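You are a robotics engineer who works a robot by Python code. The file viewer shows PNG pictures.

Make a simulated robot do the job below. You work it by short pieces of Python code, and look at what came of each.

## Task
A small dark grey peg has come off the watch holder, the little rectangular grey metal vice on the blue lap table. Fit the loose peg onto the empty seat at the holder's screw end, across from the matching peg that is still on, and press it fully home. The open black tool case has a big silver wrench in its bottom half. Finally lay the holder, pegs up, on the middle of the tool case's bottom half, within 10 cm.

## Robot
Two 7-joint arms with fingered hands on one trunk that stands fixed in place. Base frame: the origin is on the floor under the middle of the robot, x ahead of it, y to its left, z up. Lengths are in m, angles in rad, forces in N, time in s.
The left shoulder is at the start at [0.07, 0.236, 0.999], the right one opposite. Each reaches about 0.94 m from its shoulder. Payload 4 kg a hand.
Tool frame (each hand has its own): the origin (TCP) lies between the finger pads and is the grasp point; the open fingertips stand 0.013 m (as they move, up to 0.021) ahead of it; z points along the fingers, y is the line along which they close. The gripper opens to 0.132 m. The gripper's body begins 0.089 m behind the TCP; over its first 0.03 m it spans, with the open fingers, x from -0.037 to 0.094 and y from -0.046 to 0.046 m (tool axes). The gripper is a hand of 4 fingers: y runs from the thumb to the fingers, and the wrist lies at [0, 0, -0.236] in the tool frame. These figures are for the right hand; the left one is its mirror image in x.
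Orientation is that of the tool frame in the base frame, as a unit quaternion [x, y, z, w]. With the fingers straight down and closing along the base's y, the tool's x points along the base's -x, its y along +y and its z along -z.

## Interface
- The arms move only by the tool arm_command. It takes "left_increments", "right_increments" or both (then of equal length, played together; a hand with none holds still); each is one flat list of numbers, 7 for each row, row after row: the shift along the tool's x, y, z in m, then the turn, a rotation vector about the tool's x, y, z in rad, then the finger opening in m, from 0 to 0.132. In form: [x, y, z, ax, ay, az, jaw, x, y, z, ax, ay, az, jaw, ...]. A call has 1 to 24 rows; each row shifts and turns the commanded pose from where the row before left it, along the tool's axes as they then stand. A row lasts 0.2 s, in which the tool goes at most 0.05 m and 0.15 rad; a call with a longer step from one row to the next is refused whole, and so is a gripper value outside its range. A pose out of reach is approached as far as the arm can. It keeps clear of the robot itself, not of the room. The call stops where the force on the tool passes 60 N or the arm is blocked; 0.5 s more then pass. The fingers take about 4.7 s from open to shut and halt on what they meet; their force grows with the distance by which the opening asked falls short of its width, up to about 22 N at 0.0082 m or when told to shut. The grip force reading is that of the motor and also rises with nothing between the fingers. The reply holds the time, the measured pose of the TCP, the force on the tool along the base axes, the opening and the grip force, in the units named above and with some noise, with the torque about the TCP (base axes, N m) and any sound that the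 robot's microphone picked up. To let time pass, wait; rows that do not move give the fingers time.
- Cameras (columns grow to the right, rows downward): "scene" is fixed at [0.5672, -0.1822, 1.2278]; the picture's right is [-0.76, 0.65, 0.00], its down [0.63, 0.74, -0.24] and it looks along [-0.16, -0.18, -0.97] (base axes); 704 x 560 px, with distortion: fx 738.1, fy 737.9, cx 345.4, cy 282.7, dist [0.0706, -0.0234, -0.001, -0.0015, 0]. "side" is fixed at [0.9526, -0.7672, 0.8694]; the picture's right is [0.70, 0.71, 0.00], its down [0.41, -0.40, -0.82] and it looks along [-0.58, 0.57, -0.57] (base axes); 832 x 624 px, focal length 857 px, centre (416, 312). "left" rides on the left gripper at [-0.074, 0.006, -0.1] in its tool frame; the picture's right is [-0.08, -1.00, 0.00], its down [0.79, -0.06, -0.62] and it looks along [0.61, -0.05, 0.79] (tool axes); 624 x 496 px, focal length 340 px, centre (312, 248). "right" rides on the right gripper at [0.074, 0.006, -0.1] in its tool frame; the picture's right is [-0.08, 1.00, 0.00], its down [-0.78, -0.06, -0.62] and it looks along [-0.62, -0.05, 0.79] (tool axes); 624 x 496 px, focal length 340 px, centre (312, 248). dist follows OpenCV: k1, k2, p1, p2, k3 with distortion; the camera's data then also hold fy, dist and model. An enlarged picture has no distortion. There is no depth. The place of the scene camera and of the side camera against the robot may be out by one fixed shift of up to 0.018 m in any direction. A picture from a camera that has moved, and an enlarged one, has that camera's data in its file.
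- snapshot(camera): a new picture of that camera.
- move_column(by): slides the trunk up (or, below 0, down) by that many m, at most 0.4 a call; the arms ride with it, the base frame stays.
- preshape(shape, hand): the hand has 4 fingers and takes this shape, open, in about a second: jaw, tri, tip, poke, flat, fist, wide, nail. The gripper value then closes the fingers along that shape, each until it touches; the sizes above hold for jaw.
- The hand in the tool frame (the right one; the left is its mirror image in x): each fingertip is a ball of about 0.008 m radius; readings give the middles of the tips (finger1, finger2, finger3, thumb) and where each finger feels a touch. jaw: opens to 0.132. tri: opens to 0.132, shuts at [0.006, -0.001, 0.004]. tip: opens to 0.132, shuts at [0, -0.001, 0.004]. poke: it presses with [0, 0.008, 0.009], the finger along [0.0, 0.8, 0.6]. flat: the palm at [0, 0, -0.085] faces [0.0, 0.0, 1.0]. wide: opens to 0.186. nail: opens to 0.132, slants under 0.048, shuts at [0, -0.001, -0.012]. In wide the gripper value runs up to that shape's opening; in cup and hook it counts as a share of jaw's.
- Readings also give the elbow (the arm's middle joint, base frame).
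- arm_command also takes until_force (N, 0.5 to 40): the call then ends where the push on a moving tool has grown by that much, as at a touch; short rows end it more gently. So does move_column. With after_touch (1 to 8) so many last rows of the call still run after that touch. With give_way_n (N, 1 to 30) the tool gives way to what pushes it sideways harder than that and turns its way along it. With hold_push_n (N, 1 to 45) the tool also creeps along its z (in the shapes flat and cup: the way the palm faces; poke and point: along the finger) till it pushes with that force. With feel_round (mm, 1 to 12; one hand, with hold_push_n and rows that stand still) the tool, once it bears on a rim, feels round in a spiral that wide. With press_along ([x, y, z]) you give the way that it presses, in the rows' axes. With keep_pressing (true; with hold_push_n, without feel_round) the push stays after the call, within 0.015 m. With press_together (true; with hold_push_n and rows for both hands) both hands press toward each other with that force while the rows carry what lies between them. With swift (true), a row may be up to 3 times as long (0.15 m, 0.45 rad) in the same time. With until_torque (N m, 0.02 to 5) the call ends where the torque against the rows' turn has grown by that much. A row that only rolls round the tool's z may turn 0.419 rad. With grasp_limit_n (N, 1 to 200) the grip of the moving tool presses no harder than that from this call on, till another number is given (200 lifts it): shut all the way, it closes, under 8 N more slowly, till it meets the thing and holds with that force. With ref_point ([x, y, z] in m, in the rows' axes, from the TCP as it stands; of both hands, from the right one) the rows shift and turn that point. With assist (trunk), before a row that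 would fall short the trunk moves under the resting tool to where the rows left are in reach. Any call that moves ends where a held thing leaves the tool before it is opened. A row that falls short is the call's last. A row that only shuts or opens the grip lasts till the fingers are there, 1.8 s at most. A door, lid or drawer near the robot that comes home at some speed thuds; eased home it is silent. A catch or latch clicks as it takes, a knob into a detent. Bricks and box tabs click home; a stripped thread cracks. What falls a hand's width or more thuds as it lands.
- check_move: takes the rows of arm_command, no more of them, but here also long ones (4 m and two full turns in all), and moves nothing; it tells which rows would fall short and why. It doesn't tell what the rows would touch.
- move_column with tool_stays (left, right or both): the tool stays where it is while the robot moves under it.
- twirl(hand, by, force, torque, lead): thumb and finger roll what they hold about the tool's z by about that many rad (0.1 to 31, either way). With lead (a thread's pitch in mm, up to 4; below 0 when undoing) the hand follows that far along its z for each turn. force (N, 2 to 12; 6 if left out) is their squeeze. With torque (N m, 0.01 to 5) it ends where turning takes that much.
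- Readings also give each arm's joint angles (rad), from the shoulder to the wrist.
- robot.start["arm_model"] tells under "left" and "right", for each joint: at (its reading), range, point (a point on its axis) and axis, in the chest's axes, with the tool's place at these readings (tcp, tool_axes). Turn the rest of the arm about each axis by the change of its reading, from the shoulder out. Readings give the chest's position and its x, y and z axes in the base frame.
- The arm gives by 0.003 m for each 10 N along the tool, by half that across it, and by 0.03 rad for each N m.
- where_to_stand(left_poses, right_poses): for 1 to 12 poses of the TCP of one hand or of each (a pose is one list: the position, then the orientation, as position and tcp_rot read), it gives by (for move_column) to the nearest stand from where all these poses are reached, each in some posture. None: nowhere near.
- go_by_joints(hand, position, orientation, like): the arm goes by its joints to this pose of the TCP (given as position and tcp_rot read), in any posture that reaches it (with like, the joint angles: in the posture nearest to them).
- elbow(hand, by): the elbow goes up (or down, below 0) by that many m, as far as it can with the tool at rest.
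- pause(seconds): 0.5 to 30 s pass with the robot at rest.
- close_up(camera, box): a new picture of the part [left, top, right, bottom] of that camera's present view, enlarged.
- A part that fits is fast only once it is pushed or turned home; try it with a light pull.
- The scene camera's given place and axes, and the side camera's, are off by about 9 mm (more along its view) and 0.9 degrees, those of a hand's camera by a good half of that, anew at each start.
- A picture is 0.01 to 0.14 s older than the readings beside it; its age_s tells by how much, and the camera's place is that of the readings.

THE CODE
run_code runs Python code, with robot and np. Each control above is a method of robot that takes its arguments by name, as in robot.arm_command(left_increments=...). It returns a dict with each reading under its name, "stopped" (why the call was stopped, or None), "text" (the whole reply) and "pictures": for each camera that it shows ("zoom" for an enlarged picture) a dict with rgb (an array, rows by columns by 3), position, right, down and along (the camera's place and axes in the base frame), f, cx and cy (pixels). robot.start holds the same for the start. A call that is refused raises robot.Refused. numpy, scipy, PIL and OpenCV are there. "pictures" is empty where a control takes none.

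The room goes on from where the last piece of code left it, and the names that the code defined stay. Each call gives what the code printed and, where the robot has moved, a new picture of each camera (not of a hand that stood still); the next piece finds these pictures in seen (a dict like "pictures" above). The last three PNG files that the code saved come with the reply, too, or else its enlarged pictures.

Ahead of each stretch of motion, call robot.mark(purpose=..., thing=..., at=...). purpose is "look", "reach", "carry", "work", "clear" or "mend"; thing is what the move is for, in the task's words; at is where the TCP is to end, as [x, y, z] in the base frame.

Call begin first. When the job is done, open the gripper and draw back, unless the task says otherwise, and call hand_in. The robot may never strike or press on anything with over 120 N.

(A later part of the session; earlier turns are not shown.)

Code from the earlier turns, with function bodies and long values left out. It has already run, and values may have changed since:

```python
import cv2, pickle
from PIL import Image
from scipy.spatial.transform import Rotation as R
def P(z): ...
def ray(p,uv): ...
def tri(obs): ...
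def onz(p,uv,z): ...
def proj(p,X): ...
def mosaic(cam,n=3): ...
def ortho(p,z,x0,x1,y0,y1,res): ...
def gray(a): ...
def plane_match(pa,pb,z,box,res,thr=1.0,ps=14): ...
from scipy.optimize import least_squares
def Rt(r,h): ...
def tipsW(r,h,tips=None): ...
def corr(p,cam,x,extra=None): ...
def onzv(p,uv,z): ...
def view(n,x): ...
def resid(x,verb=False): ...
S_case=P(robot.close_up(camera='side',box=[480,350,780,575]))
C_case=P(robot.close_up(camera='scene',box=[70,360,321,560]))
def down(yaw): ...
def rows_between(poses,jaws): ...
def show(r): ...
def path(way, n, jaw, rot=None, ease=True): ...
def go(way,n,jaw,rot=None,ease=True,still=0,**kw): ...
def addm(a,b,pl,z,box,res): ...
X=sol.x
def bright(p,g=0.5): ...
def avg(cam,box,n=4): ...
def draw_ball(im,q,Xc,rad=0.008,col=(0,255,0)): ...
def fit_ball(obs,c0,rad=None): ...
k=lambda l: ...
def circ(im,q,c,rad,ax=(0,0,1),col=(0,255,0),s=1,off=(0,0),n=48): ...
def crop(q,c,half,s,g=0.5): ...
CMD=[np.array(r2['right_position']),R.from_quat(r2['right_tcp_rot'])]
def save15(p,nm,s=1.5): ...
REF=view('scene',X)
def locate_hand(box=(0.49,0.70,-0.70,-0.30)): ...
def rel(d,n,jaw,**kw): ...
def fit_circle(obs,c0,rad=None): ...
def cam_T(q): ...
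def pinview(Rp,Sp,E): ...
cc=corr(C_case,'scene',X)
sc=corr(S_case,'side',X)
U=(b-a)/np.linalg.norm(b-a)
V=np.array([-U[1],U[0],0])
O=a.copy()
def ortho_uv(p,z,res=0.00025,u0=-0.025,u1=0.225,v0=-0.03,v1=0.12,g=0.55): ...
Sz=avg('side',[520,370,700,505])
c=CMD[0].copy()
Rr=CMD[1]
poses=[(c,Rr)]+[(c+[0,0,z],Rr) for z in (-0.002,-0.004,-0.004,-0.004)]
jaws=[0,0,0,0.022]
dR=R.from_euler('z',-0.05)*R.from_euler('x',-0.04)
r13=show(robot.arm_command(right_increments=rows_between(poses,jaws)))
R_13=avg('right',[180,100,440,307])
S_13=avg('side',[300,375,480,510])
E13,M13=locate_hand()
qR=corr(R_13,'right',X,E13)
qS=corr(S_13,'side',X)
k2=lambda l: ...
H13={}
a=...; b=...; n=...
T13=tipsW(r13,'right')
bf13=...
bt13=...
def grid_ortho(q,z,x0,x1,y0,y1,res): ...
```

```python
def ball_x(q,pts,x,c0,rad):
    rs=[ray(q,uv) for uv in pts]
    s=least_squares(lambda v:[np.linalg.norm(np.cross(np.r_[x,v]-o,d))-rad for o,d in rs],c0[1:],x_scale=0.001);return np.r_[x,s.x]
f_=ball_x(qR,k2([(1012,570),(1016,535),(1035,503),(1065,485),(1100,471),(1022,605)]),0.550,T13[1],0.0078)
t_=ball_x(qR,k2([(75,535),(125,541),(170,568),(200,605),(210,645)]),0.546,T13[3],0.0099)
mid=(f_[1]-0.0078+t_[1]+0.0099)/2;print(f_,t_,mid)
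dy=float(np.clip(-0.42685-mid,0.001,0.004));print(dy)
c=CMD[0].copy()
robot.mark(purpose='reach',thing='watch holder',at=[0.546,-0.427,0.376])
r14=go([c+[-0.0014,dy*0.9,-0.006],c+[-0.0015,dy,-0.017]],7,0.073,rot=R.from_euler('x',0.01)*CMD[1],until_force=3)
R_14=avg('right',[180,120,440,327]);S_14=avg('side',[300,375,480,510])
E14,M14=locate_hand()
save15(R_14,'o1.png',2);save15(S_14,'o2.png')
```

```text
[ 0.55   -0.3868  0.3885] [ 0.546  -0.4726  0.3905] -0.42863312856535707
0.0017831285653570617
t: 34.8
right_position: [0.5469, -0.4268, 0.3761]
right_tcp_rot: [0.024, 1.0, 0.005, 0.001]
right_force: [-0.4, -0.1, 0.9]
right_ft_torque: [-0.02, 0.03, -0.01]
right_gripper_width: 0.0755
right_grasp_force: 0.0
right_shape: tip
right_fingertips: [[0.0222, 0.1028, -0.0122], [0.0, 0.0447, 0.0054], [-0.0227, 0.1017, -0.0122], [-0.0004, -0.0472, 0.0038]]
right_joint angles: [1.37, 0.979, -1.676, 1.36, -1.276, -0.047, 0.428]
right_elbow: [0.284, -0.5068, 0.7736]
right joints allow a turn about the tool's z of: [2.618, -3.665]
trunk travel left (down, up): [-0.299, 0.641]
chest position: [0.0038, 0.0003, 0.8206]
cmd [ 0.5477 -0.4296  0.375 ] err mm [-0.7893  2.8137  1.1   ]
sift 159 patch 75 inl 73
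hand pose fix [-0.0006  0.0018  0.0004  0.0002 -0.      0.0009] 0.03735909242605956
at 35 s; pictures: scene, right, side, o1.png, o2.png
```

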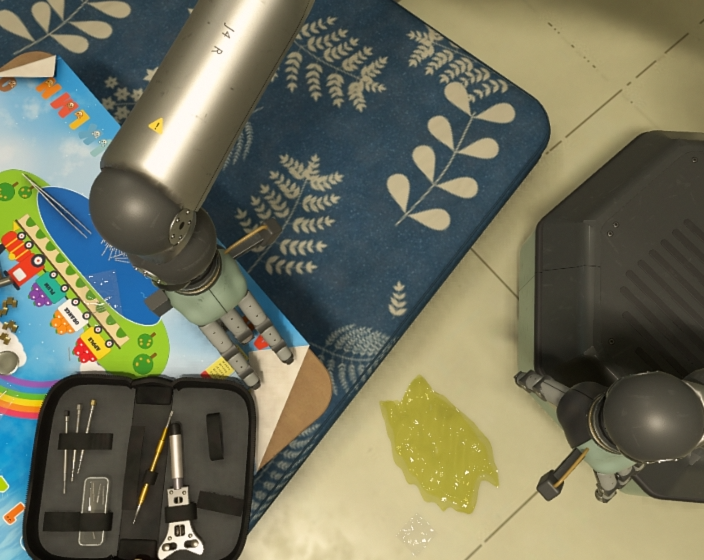

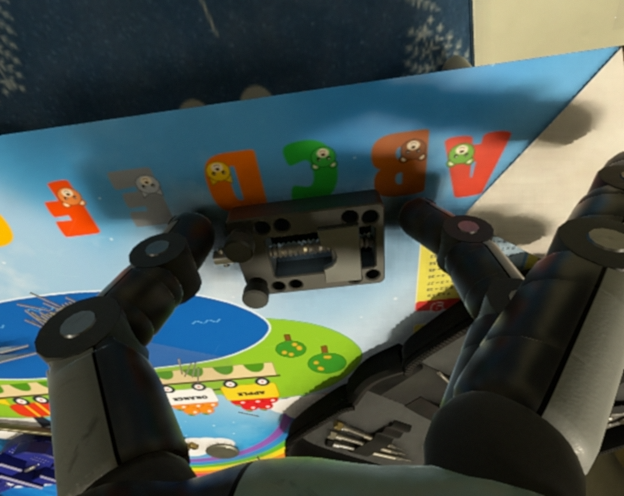

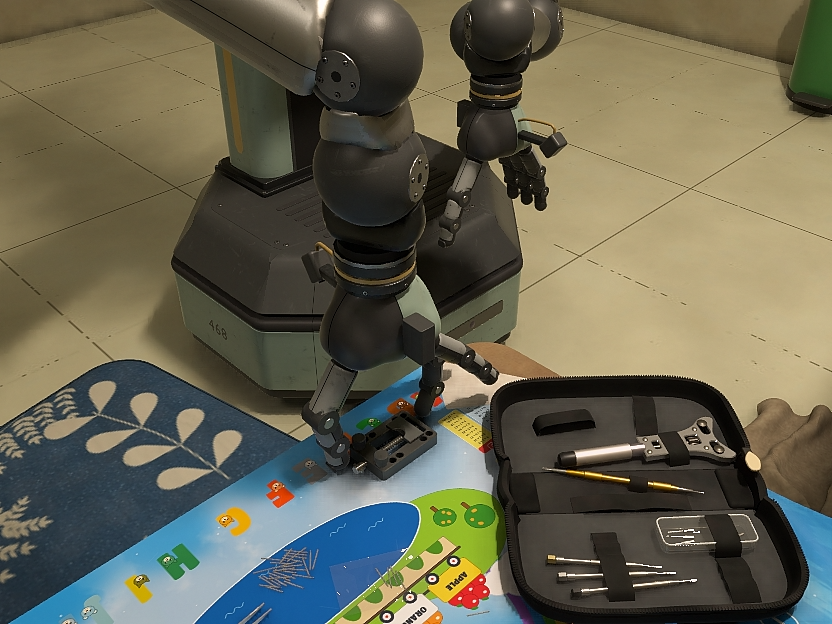

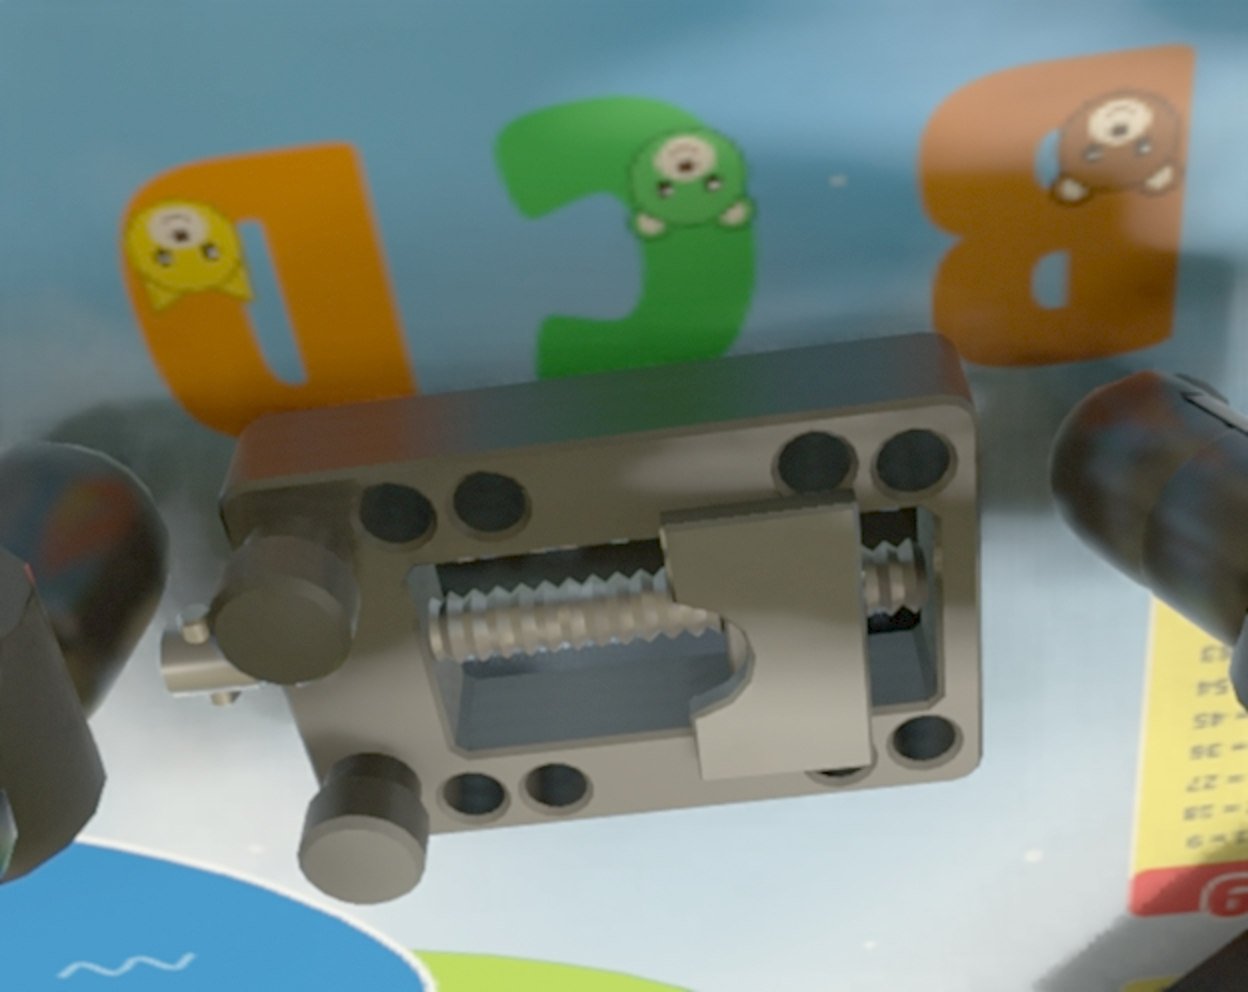

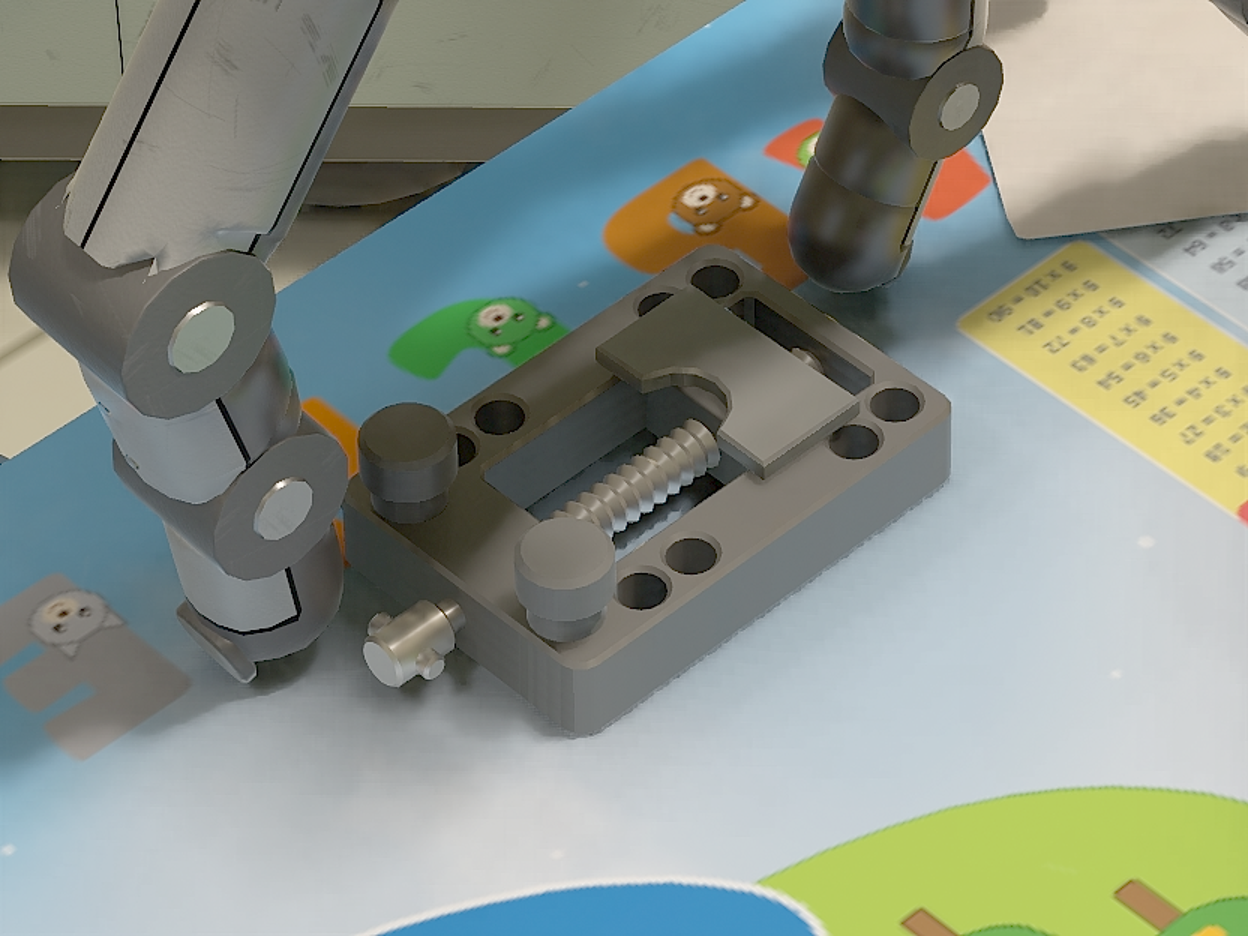

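```python
qR=corr(R_14,'right',X,E14);qS=corr(S_14,'side',X)
T14=tipsW(r14,'right')
bf14=fit_ball([(qR,k2([(1051,470),(1056,435),(1078,403),(1110,383),(1145,371),(1060,505)])),(qS,k([(789,228),(793,255),(810,279),(835,291),(865,291),(793,203)]))],T14[1],0.0078)
bt14=fit_ball([(qR,k2([(35,442),(85,447),(128,472),(158,510),(168,550)])),(qS,k([(344,575),(338,605),(322,632),(295,653),(265,661)]))],T14[3],0.0099)
print(bf14,bt14,T14)
```

```text
(array([ 0.5483, -0.3814,  0.3713,  0.008 ]), np.float64(0.09157780628521764)) (array([ 0.544 , -0.474 ,  0.3729,  0.008 ]), np.float64(0.04999854406384234)) [[ 0.5296 -0.3232  0.3893]
 [ 0.5491 -0.3821  0.3711]
 [ 0.5744 -0.3264  0.3894]
 [ 0.545  -0.4739  0.3718]]
at 35 s; pictures: none, as the robot has not moved
```

```python
poses,rows=path([CMD[0]+[0.0002,0,-0.0007]],1,0.068)
rows+=[0,0,0,0,0,0,0.056]*4
r15=show(robot.arm_command(right_increments=rows,grasp_limit_n=200));CMD[0],CMD[1]=poses[-1]
R_15=avg('right',[180,120,440,327]);S_15=avg('side',[300,375,480,510])
save15(R_15,'o1.png',2);save15(S_15,'o2.png')
```

```text
t: 36.8
right_position: [0.5447, -0.427, 0.3754]
right_tcp_rot: [0.024, 1.0, 0.005, 0.001]
right_force: [0.5, -0.6, -0.3]
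right_mean force: [-0.13, -0.24, 0.19]
right_ft_torque: [0.0, -0.01, 0.0]
right_gripper_width: 0.0582
right_grasp_force: 6.3
right_shape: tip
right_fingertips: [[0.023, 0.0825, 0.0022], [-0.0002, 0.036, 0.005], [-0.0233, 0.0863, -0.0006], [-0.0001, -0.0403, 0.0032]]
right_touch: [-, [-0.0004, 0.0304, 0.0051], -, [0.0004, -0.0337, 0.0024]]
right_joint angles: [1.37, 0.979, -1.676, 1.356, -1.274, -0.047, 0.426]
right_elbow: [0.2845, -0.5074, 0.773]
right joints allow a turn about the tool's z of: [2.618, -3.665]
trunk travel left (down, up): [-0.299, 0.641]
chest position: [0.0038, 0.0003, 0.8206]
at 37 s; pictures: scene, right, side, o1.png, o2.png
```

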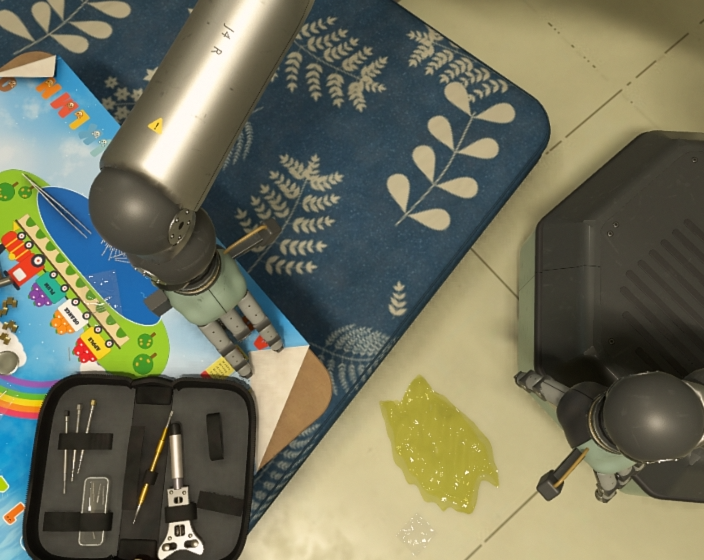

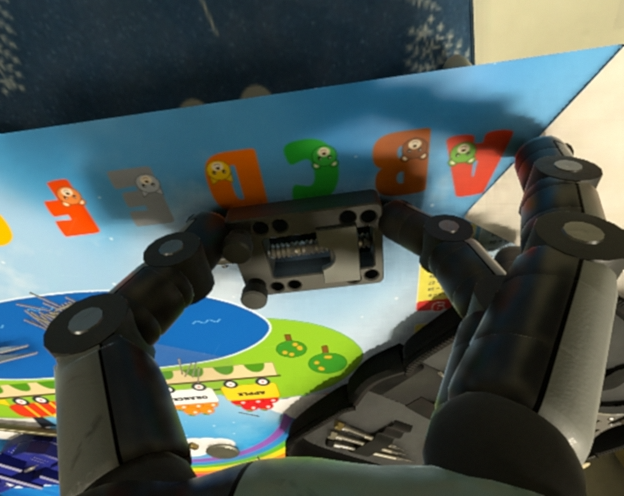

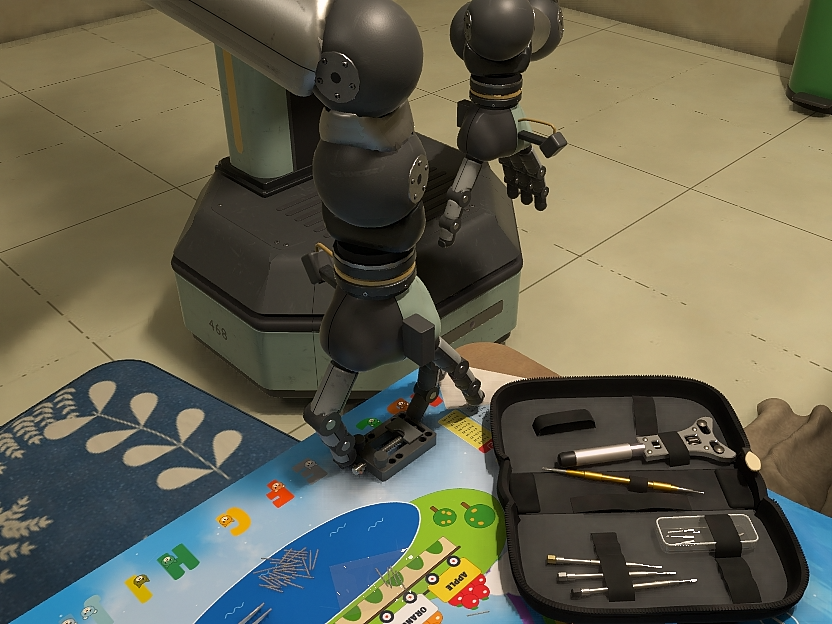

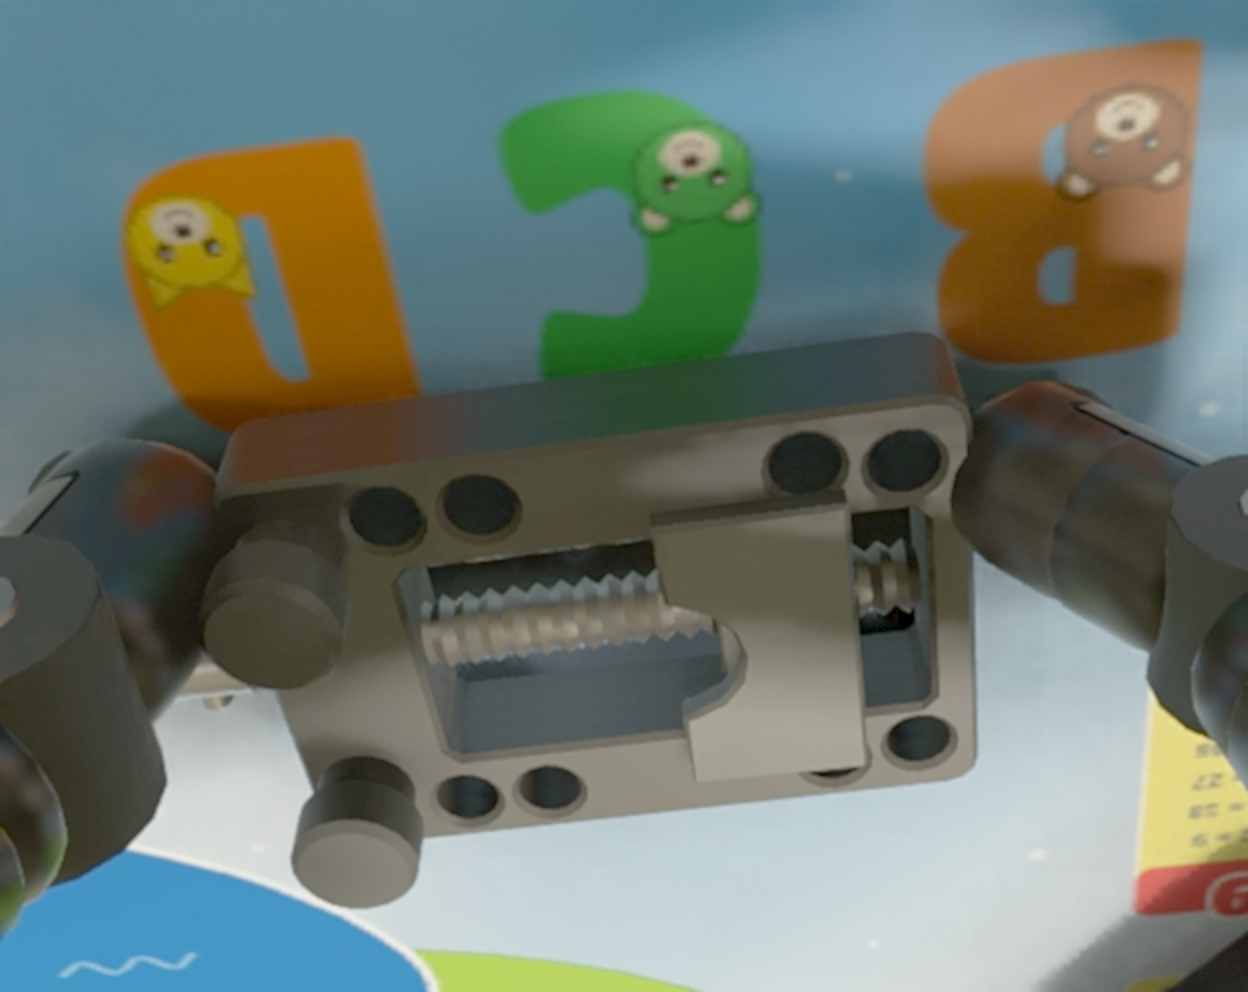

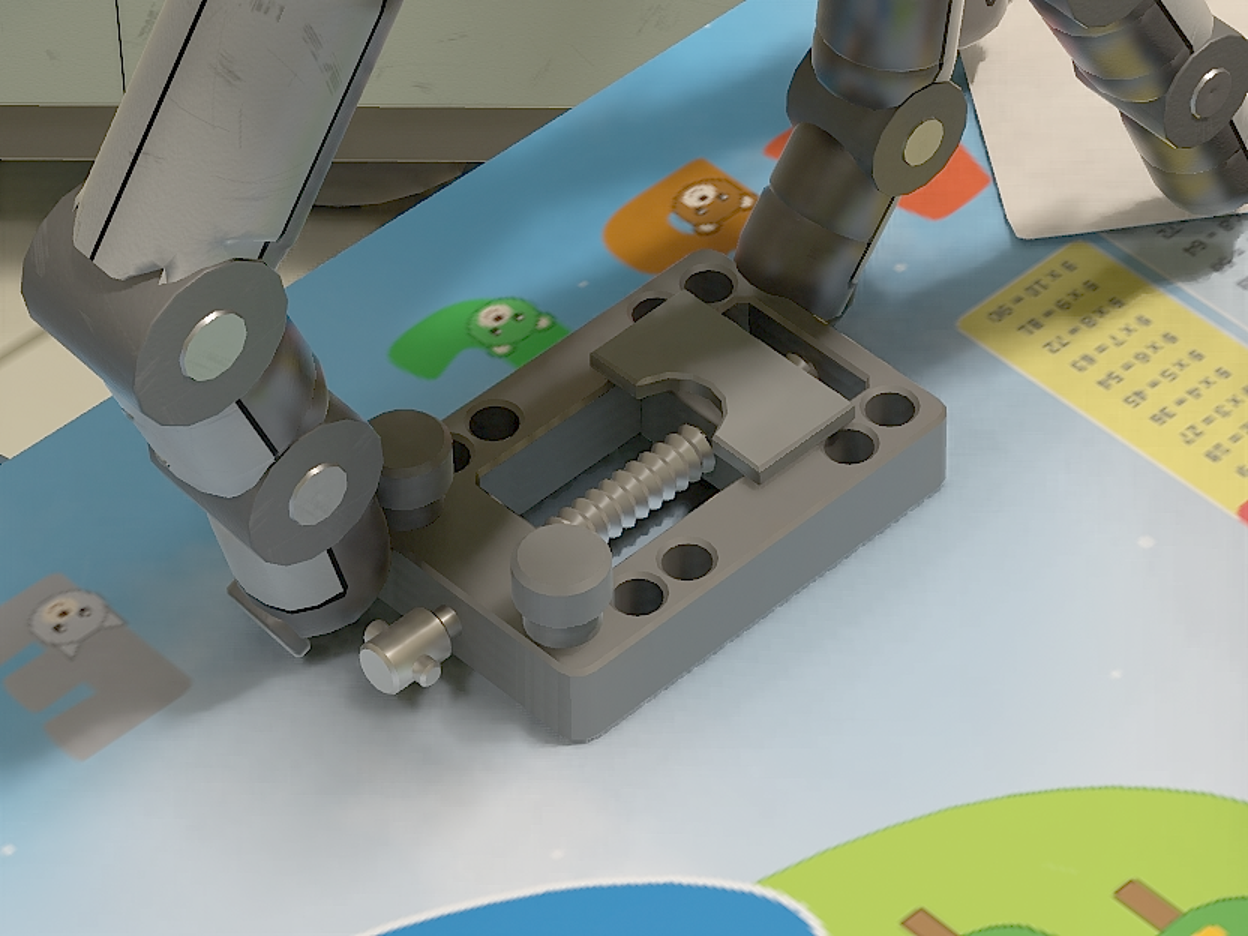

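```python
def W(u,v,z=0.3672): 
    p=O+u*1e-3*U+v*1e-3*V;p[2]=z;return p
def UV(p): return np.array([(p-O)@U,(p-O)@V,p[2]-0.3672])*1000
dyaw=np.radians(-40.3);Rz=R.from_euler('z',dyaw)
tcp0=np.array([0.546,-0.428,0.3755]);S0=np.array([0.560,-0.4592,0.3617])
tcp1=W(89,63,0.3697)+Rz.apply(tcp0-S0);print(tcp1)
cG=CMD[0].copy();RG2=CMD[1]
robot.mark(purpose='carry',thing='watch holder',at=[float(v) for v in tcp1])
pts=[cG]+[cG+[0,0,z] for z in (0,0.002,0.007,0.015,0.024,0.033,0.040,0.044)]
r16=show(robot.arm_command(right_increments=rows_between([(p,RG2) for p in pts],[0.0525]*8)));CMD[0]=pts[-1]
R_16=avg('right',[180,120,440,327]);S_16=avg('side',[300,335,480,470])
save15(R_16,'o1.png',2);save15(S_16,'o2.png')
```

```text
[ 0.6746 -0.2406  0.3835]
t: 38.9
right_position: [0.5442, -0.4268, 0.4189]
right_tcp_rot: [0.024, 1.0, 0.005, 0.001]
right_force: [-0.2, 1.0, -0.4]
right_ft_torque: [-0.01, 0.06, 0.01]
right_gripper_width: 0.0691
right_grasp_force: 21.9
right_shape: tip
right_fingertips: [[0.0233, 0.077, 0.0033], [-0.0001, 0.0355, 0.0053], [-0.023, 0.0778, 0.0026], [-0.0006, -0.0383, 0.0044]]
right_touch: [-, [0.0004, 0.0302, 0.0052], -, [0.0, -0.0331, 0.004]]
right_joint angles: [1.513, 1.005, -1.758, 1.428, -1.326, 0.007, 0.475]
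right_elbow: [0.2831, -0.5103, 0.8019]
right joints allow a turn about the tool's z of: [2.443, -3.665]
trunk travel left (down, up): [-0.299, 0.641]
chest position: [0.0039, 0.0002, 0.8204]
at 39 s; pictures: scene, right, side, o1.png, o2.png
```

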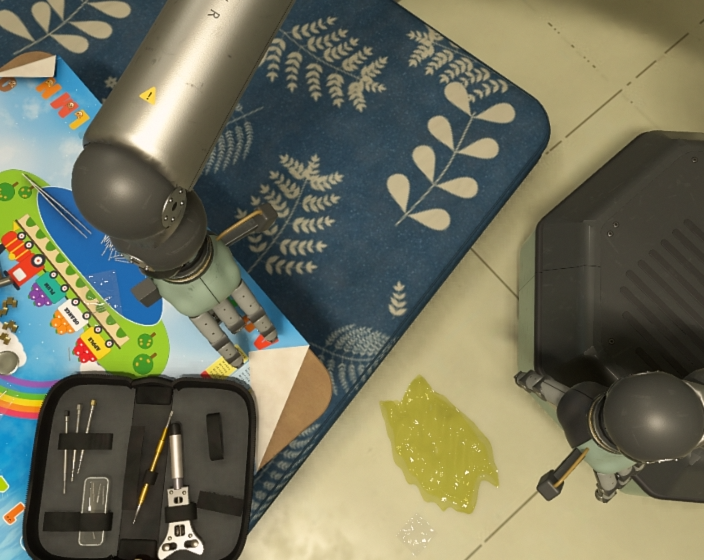

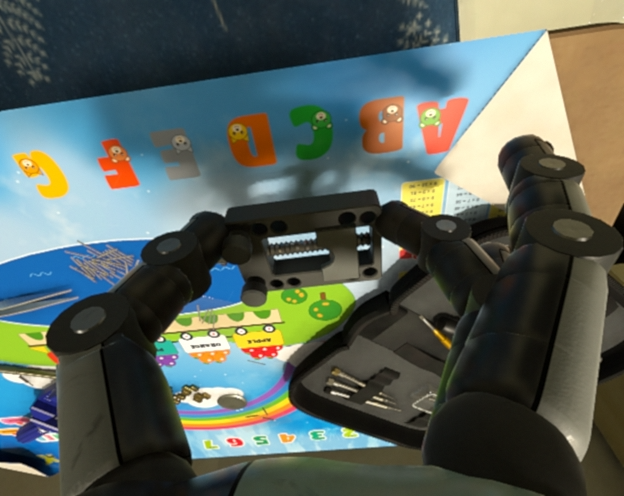

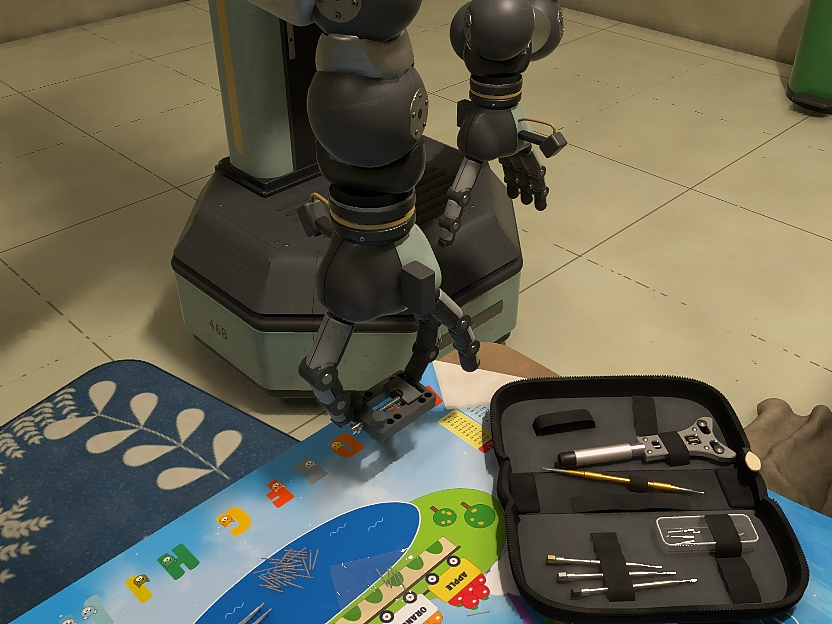

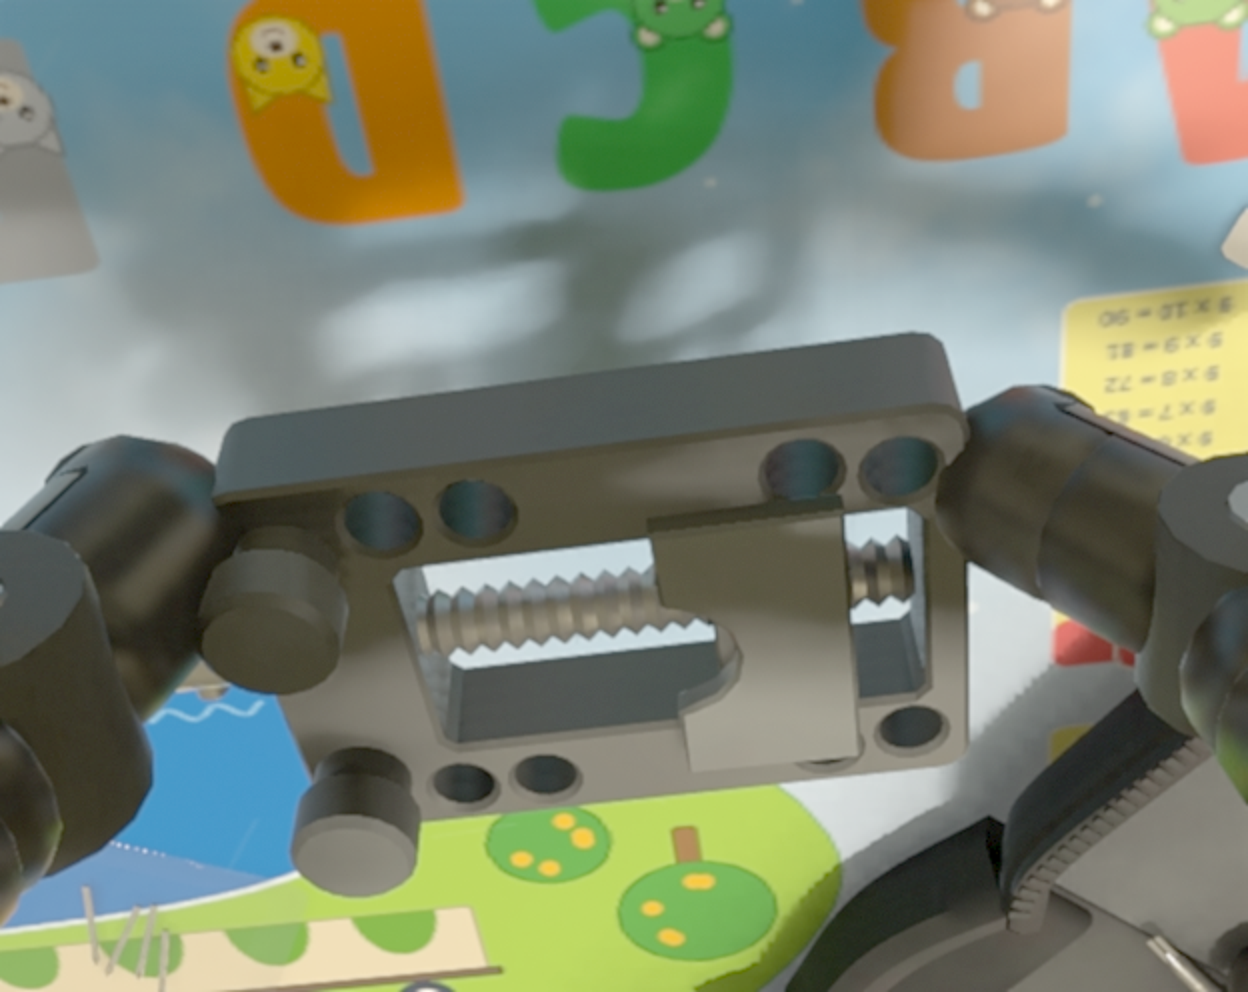

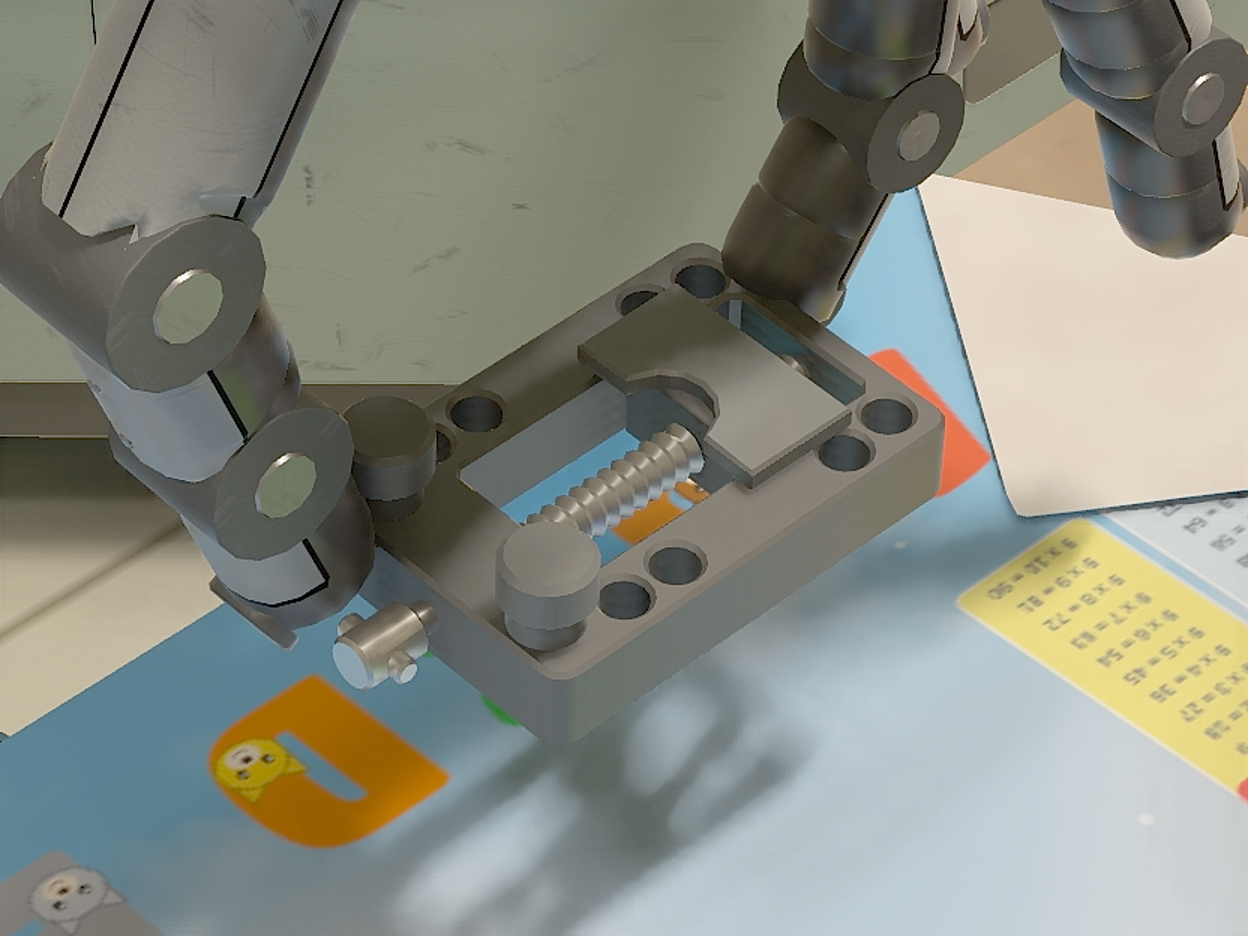

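```python
E16,M16=locate_hand()
qR=corr(R_16,'right',X,E16);qS=corr(S_16,'side',X)
Hc=np.array([0.5600,-0.42685,0.3618]);Rh0=R.from_euler('z',0.003)
HM={n:Rh0.inv().apply(H13[n]-Hc) for n in H13}
def fit_holder(obs,p0,r0):
    def f(x):
        Rm=R.from_rotvec(x[3:])*r0;out=[]
        for q,n,uv in obs:
            Xw=x[:3]+Rm.apply(HM[n]);out+=list((proj(q,Xw)-uv)/q['f']*((Xw-q['position'])@q['along']))
        return out
    s=least_squares(f,np.r_[p0,0,0,0],x_scale=[.001]*3+[.02]*3);Rm=R.from_rotvec(s.x[3:])*r0
    print('holder',s.x[:3],'zxy deg',Rm.as_euler('ZXY',degrees=True),'rms',np.std(s.fun)*1000);return s.x[:3],Rm
obs=[(qR,n,k2(uv)) for n,uv in [('H3',(477,514)),('H5',(899,468)),('G5',(912,729)),('G2',(464,785)),('G3',(546,776)),('fix',(356,856))]]+[(qS,n,k(uv)) for n,uv in [('H3',(476,411)),('H5',(699,278)),('G5',(887,414)),('G2',(624,598)),('G3',(675,563)),('fix',(548,553))]]
hp,hr=fit_holder(obs,Hc+[0,0,0.044],Rh0)
goalR=R.from_euler('z',np.radians(46.92+3-90));goalP=W(89,63,0.401)+goalR.apply([0,0.03135,0])
dR=goalR*hr.inv();tcp=np.array(r16['right_position'])+E16[3:];off=CMD[0]-tcp
tgt=goalP+dR.apply(tcp-hp)+off;print(dR.as_rotvec(),tgt,off)
poses,rows=path([(CMD[0]+tgt)/2+[0,0,0.008],tgt],12,0.0525,rot=dR*CMD[1])
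ck=robot.check_move(right_increments=rows)['text'];print(ck)
if ck.startswith('every row') and abs(hr.as_euler('ZXY')[2])<0.15:
    r17=go([(CMD[0]+tgt)/2+[0,0,0.008],tgt],12,0.0525,rot=dR*CMD[1],still=1)
    R_17=avg('right',[180,100,440,307]);S_17=avg('side',[550,335,770,500])
    save15(R_17,'o1.png',2);save15(S_17,'o2.png')
```

```text
sift 215 patch 87 inl 80
hand pose fix [-0.0001  0.0012 -0.0006  0.0007 -0.0012  0.0008] 0.045128176726800105
holder [ 0.5588 -0.4284  0.4056] zxy deg [ 0.2758 -0.0737  4.5641] rms 0.13024002758487807
[-0.0265 -0.0769 -0.7039] [ 0.6771 -0.2411  0.4126] [ 0.003  -0.0016 -0.0014]
every row is in reach
right fingertips at the last pose, as now bent (base frame): [[0.711, -0.167, 0.408], [0.699, -0.213, 0.408], [0.745, -0.198, 0.413], [0.649, -0.267, 0.407]]
t: 41.5
right_position: [0.6745, -0.2391, 0.4108]
right_tcp_rot: [0.365, 0.93, -0.006, 0.044]
right_force: [-0.1, 0.1, -0.3]
right_ft_torque: [0.0, -0.02, 0.02]
right_gripper_width: 0.0689
right_grasp_force: 21.9
right_shape: tip
right_fingertips: [[0.0233, 0.077, 0.0033], [-0.0001, 0.0355, 0.0053], [-0.023, 0.0778, 0.0026], [-0.0006, -0.0383, 0.0044]]
right_touch: [-, [-0.0006, 0.0295, 0.0044], -, [-0.0002, -0.0327, 0.0043]]
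right_joint angles: [1.529, 0.4, -1.843, 0.986, -1.267, 0.044, 1.36]
right_elbow: [0.4029, -0.3411, 0.7932]
right joints allow a turn about the tool's z of: [1.745, -4.712]
trunk travel left (down, up): [-0.299, 0.641]
chest position: [0.003, -0.0007, 0.8171]
cmd [ 0.6771 -0.2411  0.4126] err mm [-2.5696  2.0226 -1.7582]
at 42 s; pictures: scene, right, side, o1.png, o2.png
```

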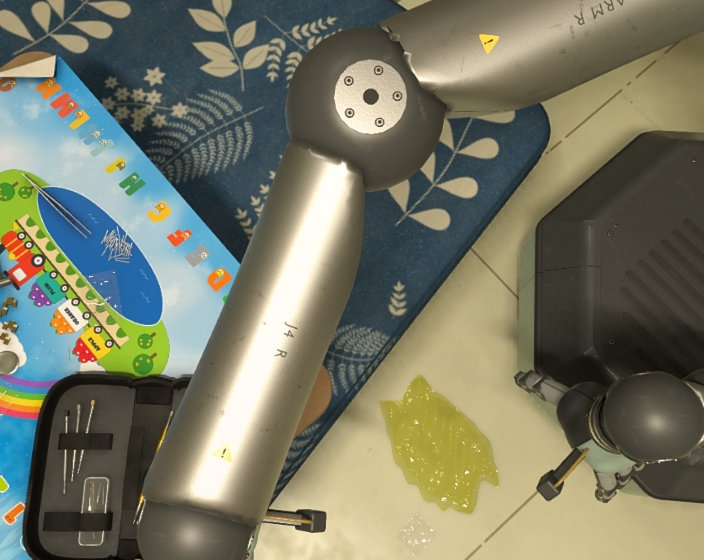

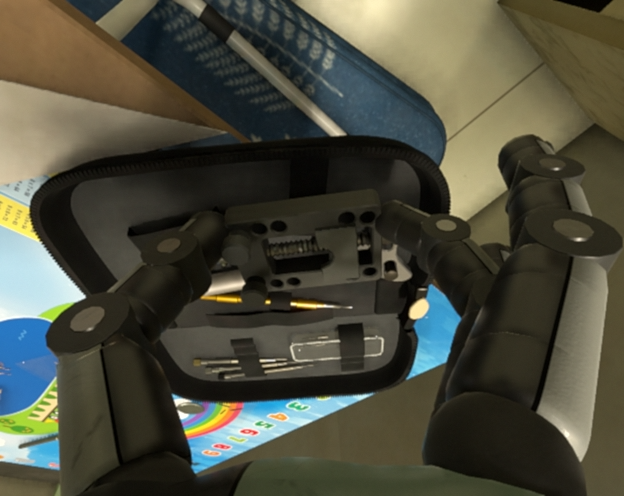

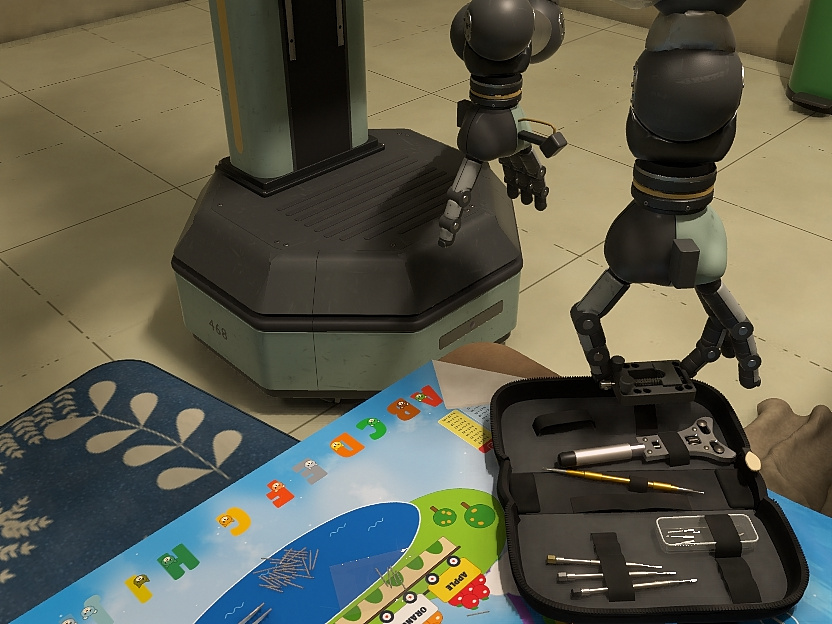

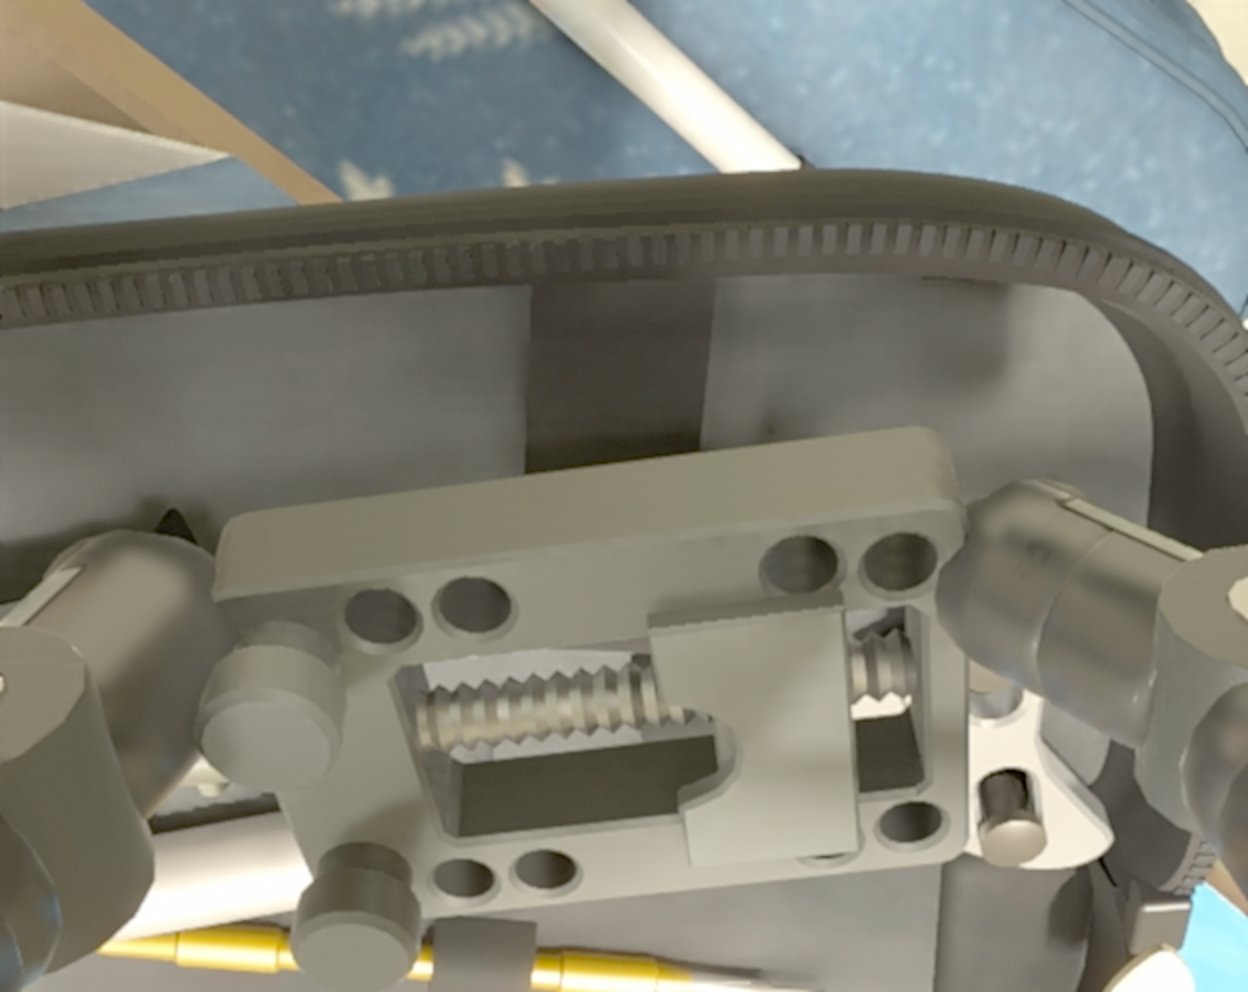

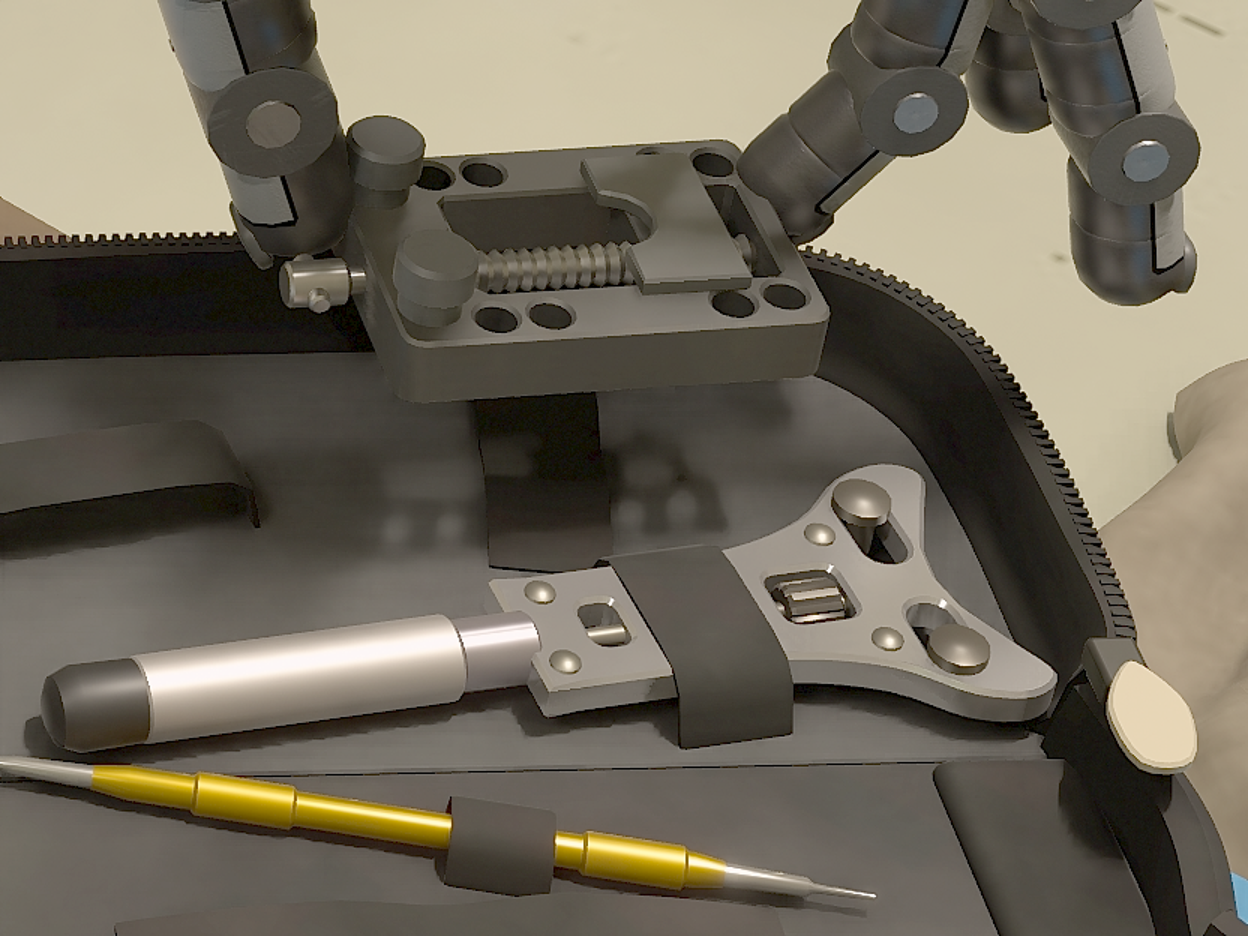

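```python
qS=corr(S_17,'side',X)
cc=corr(C_case,'scene',X)
M17=mosaic('right')
# hand camera pose from holder and case points seen in both views
qR0=corr(R_17,'right',X)
obsR=[('H3',(474,607)),('H5',(898,564)),('G5',(911,824)),('G2',(463,879)),('G3',(545,871)),('fix',(355,951))]
obsS=[('H3',(483,173)),('H5',(712,163)),('G5',(784,296)),('G2',(497,318)),('G3',(551,314)),('fix',(435,251))]
hp,hr=fit_holder([(qR0,n,k2(uv)) for n,uv in obsR]+[(qS,n,k(uv)) for n,uv in obsS],goalP,goalR)
print('screw end',UV(hp+hr.apply([0,-0.03135,0])),'far',UV(hp+hr.apply([0,0.03135,0])))
T17=tipsW(r17,'right');print([UV(t).round(1) for t in T17])
Rm,t=Rt(r17,'right');nx=Rm[:,0]
def on_plane(q,uv,xo):
    o,d=ray(q,uv);p=o+d*((t+nx*xo-o)@nx)/(d@nx);return p-nx*xo
for n,uv,xo in [('f joint',(915,112),-0.0105),('t joint',(273,122),-0.013),('idle joint',(1146,160),-0.0335),('f ball',(789,190),0),('t ball',(295,200),0),('idle ball',(1125,250),-0.023)]:
    p=on_plane(qS,k(uv),xo);print(n,UV(p).round(1),((p-t)@Rm*1000).round(1))
q=corr(M17,'right',X)
Image.fromarray(np.vstack([ortho_uv(q,0.3895),ortho_uv(cc,0.3895),ortho_uv(corr(S_case,'side',X),0.3895)[:400]])).save('o1.png')
```

```text
holder [ 0.6855 -0.2485  0.3988] zxy deg [-39.8849   0.5452  -0.5205] rms 0.22307075405352797
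screw end [89.8622 63.4217 31.2672] far [152.4619  66.9156  31.8638]
[array([197.5, 102.9,  39.9]), array([156.1,  79.2,  39.1]), array([198.4,  56.8,  44.6]), array([82.3, 78.4, 38.5])]
f joint [169.1  81.1  60.1] [ -0.   49.  -15.6]
t joint [74.3 81.  62. ] [ -0.  -45.8 -19.4]
idle joint [193.4  81.8  66.5] [  0.   73.4 -21.5]
f ball [157.   79.3  39.6] [ 0.  36.4  4.7]
t ball [82.7 79.1 39.4] [ -0.  -37.9   3.4]
idle ball [198.7  79.8  43.8] [ 0.  78.1  1.5]
at 42 s; pictures: o1.png
```

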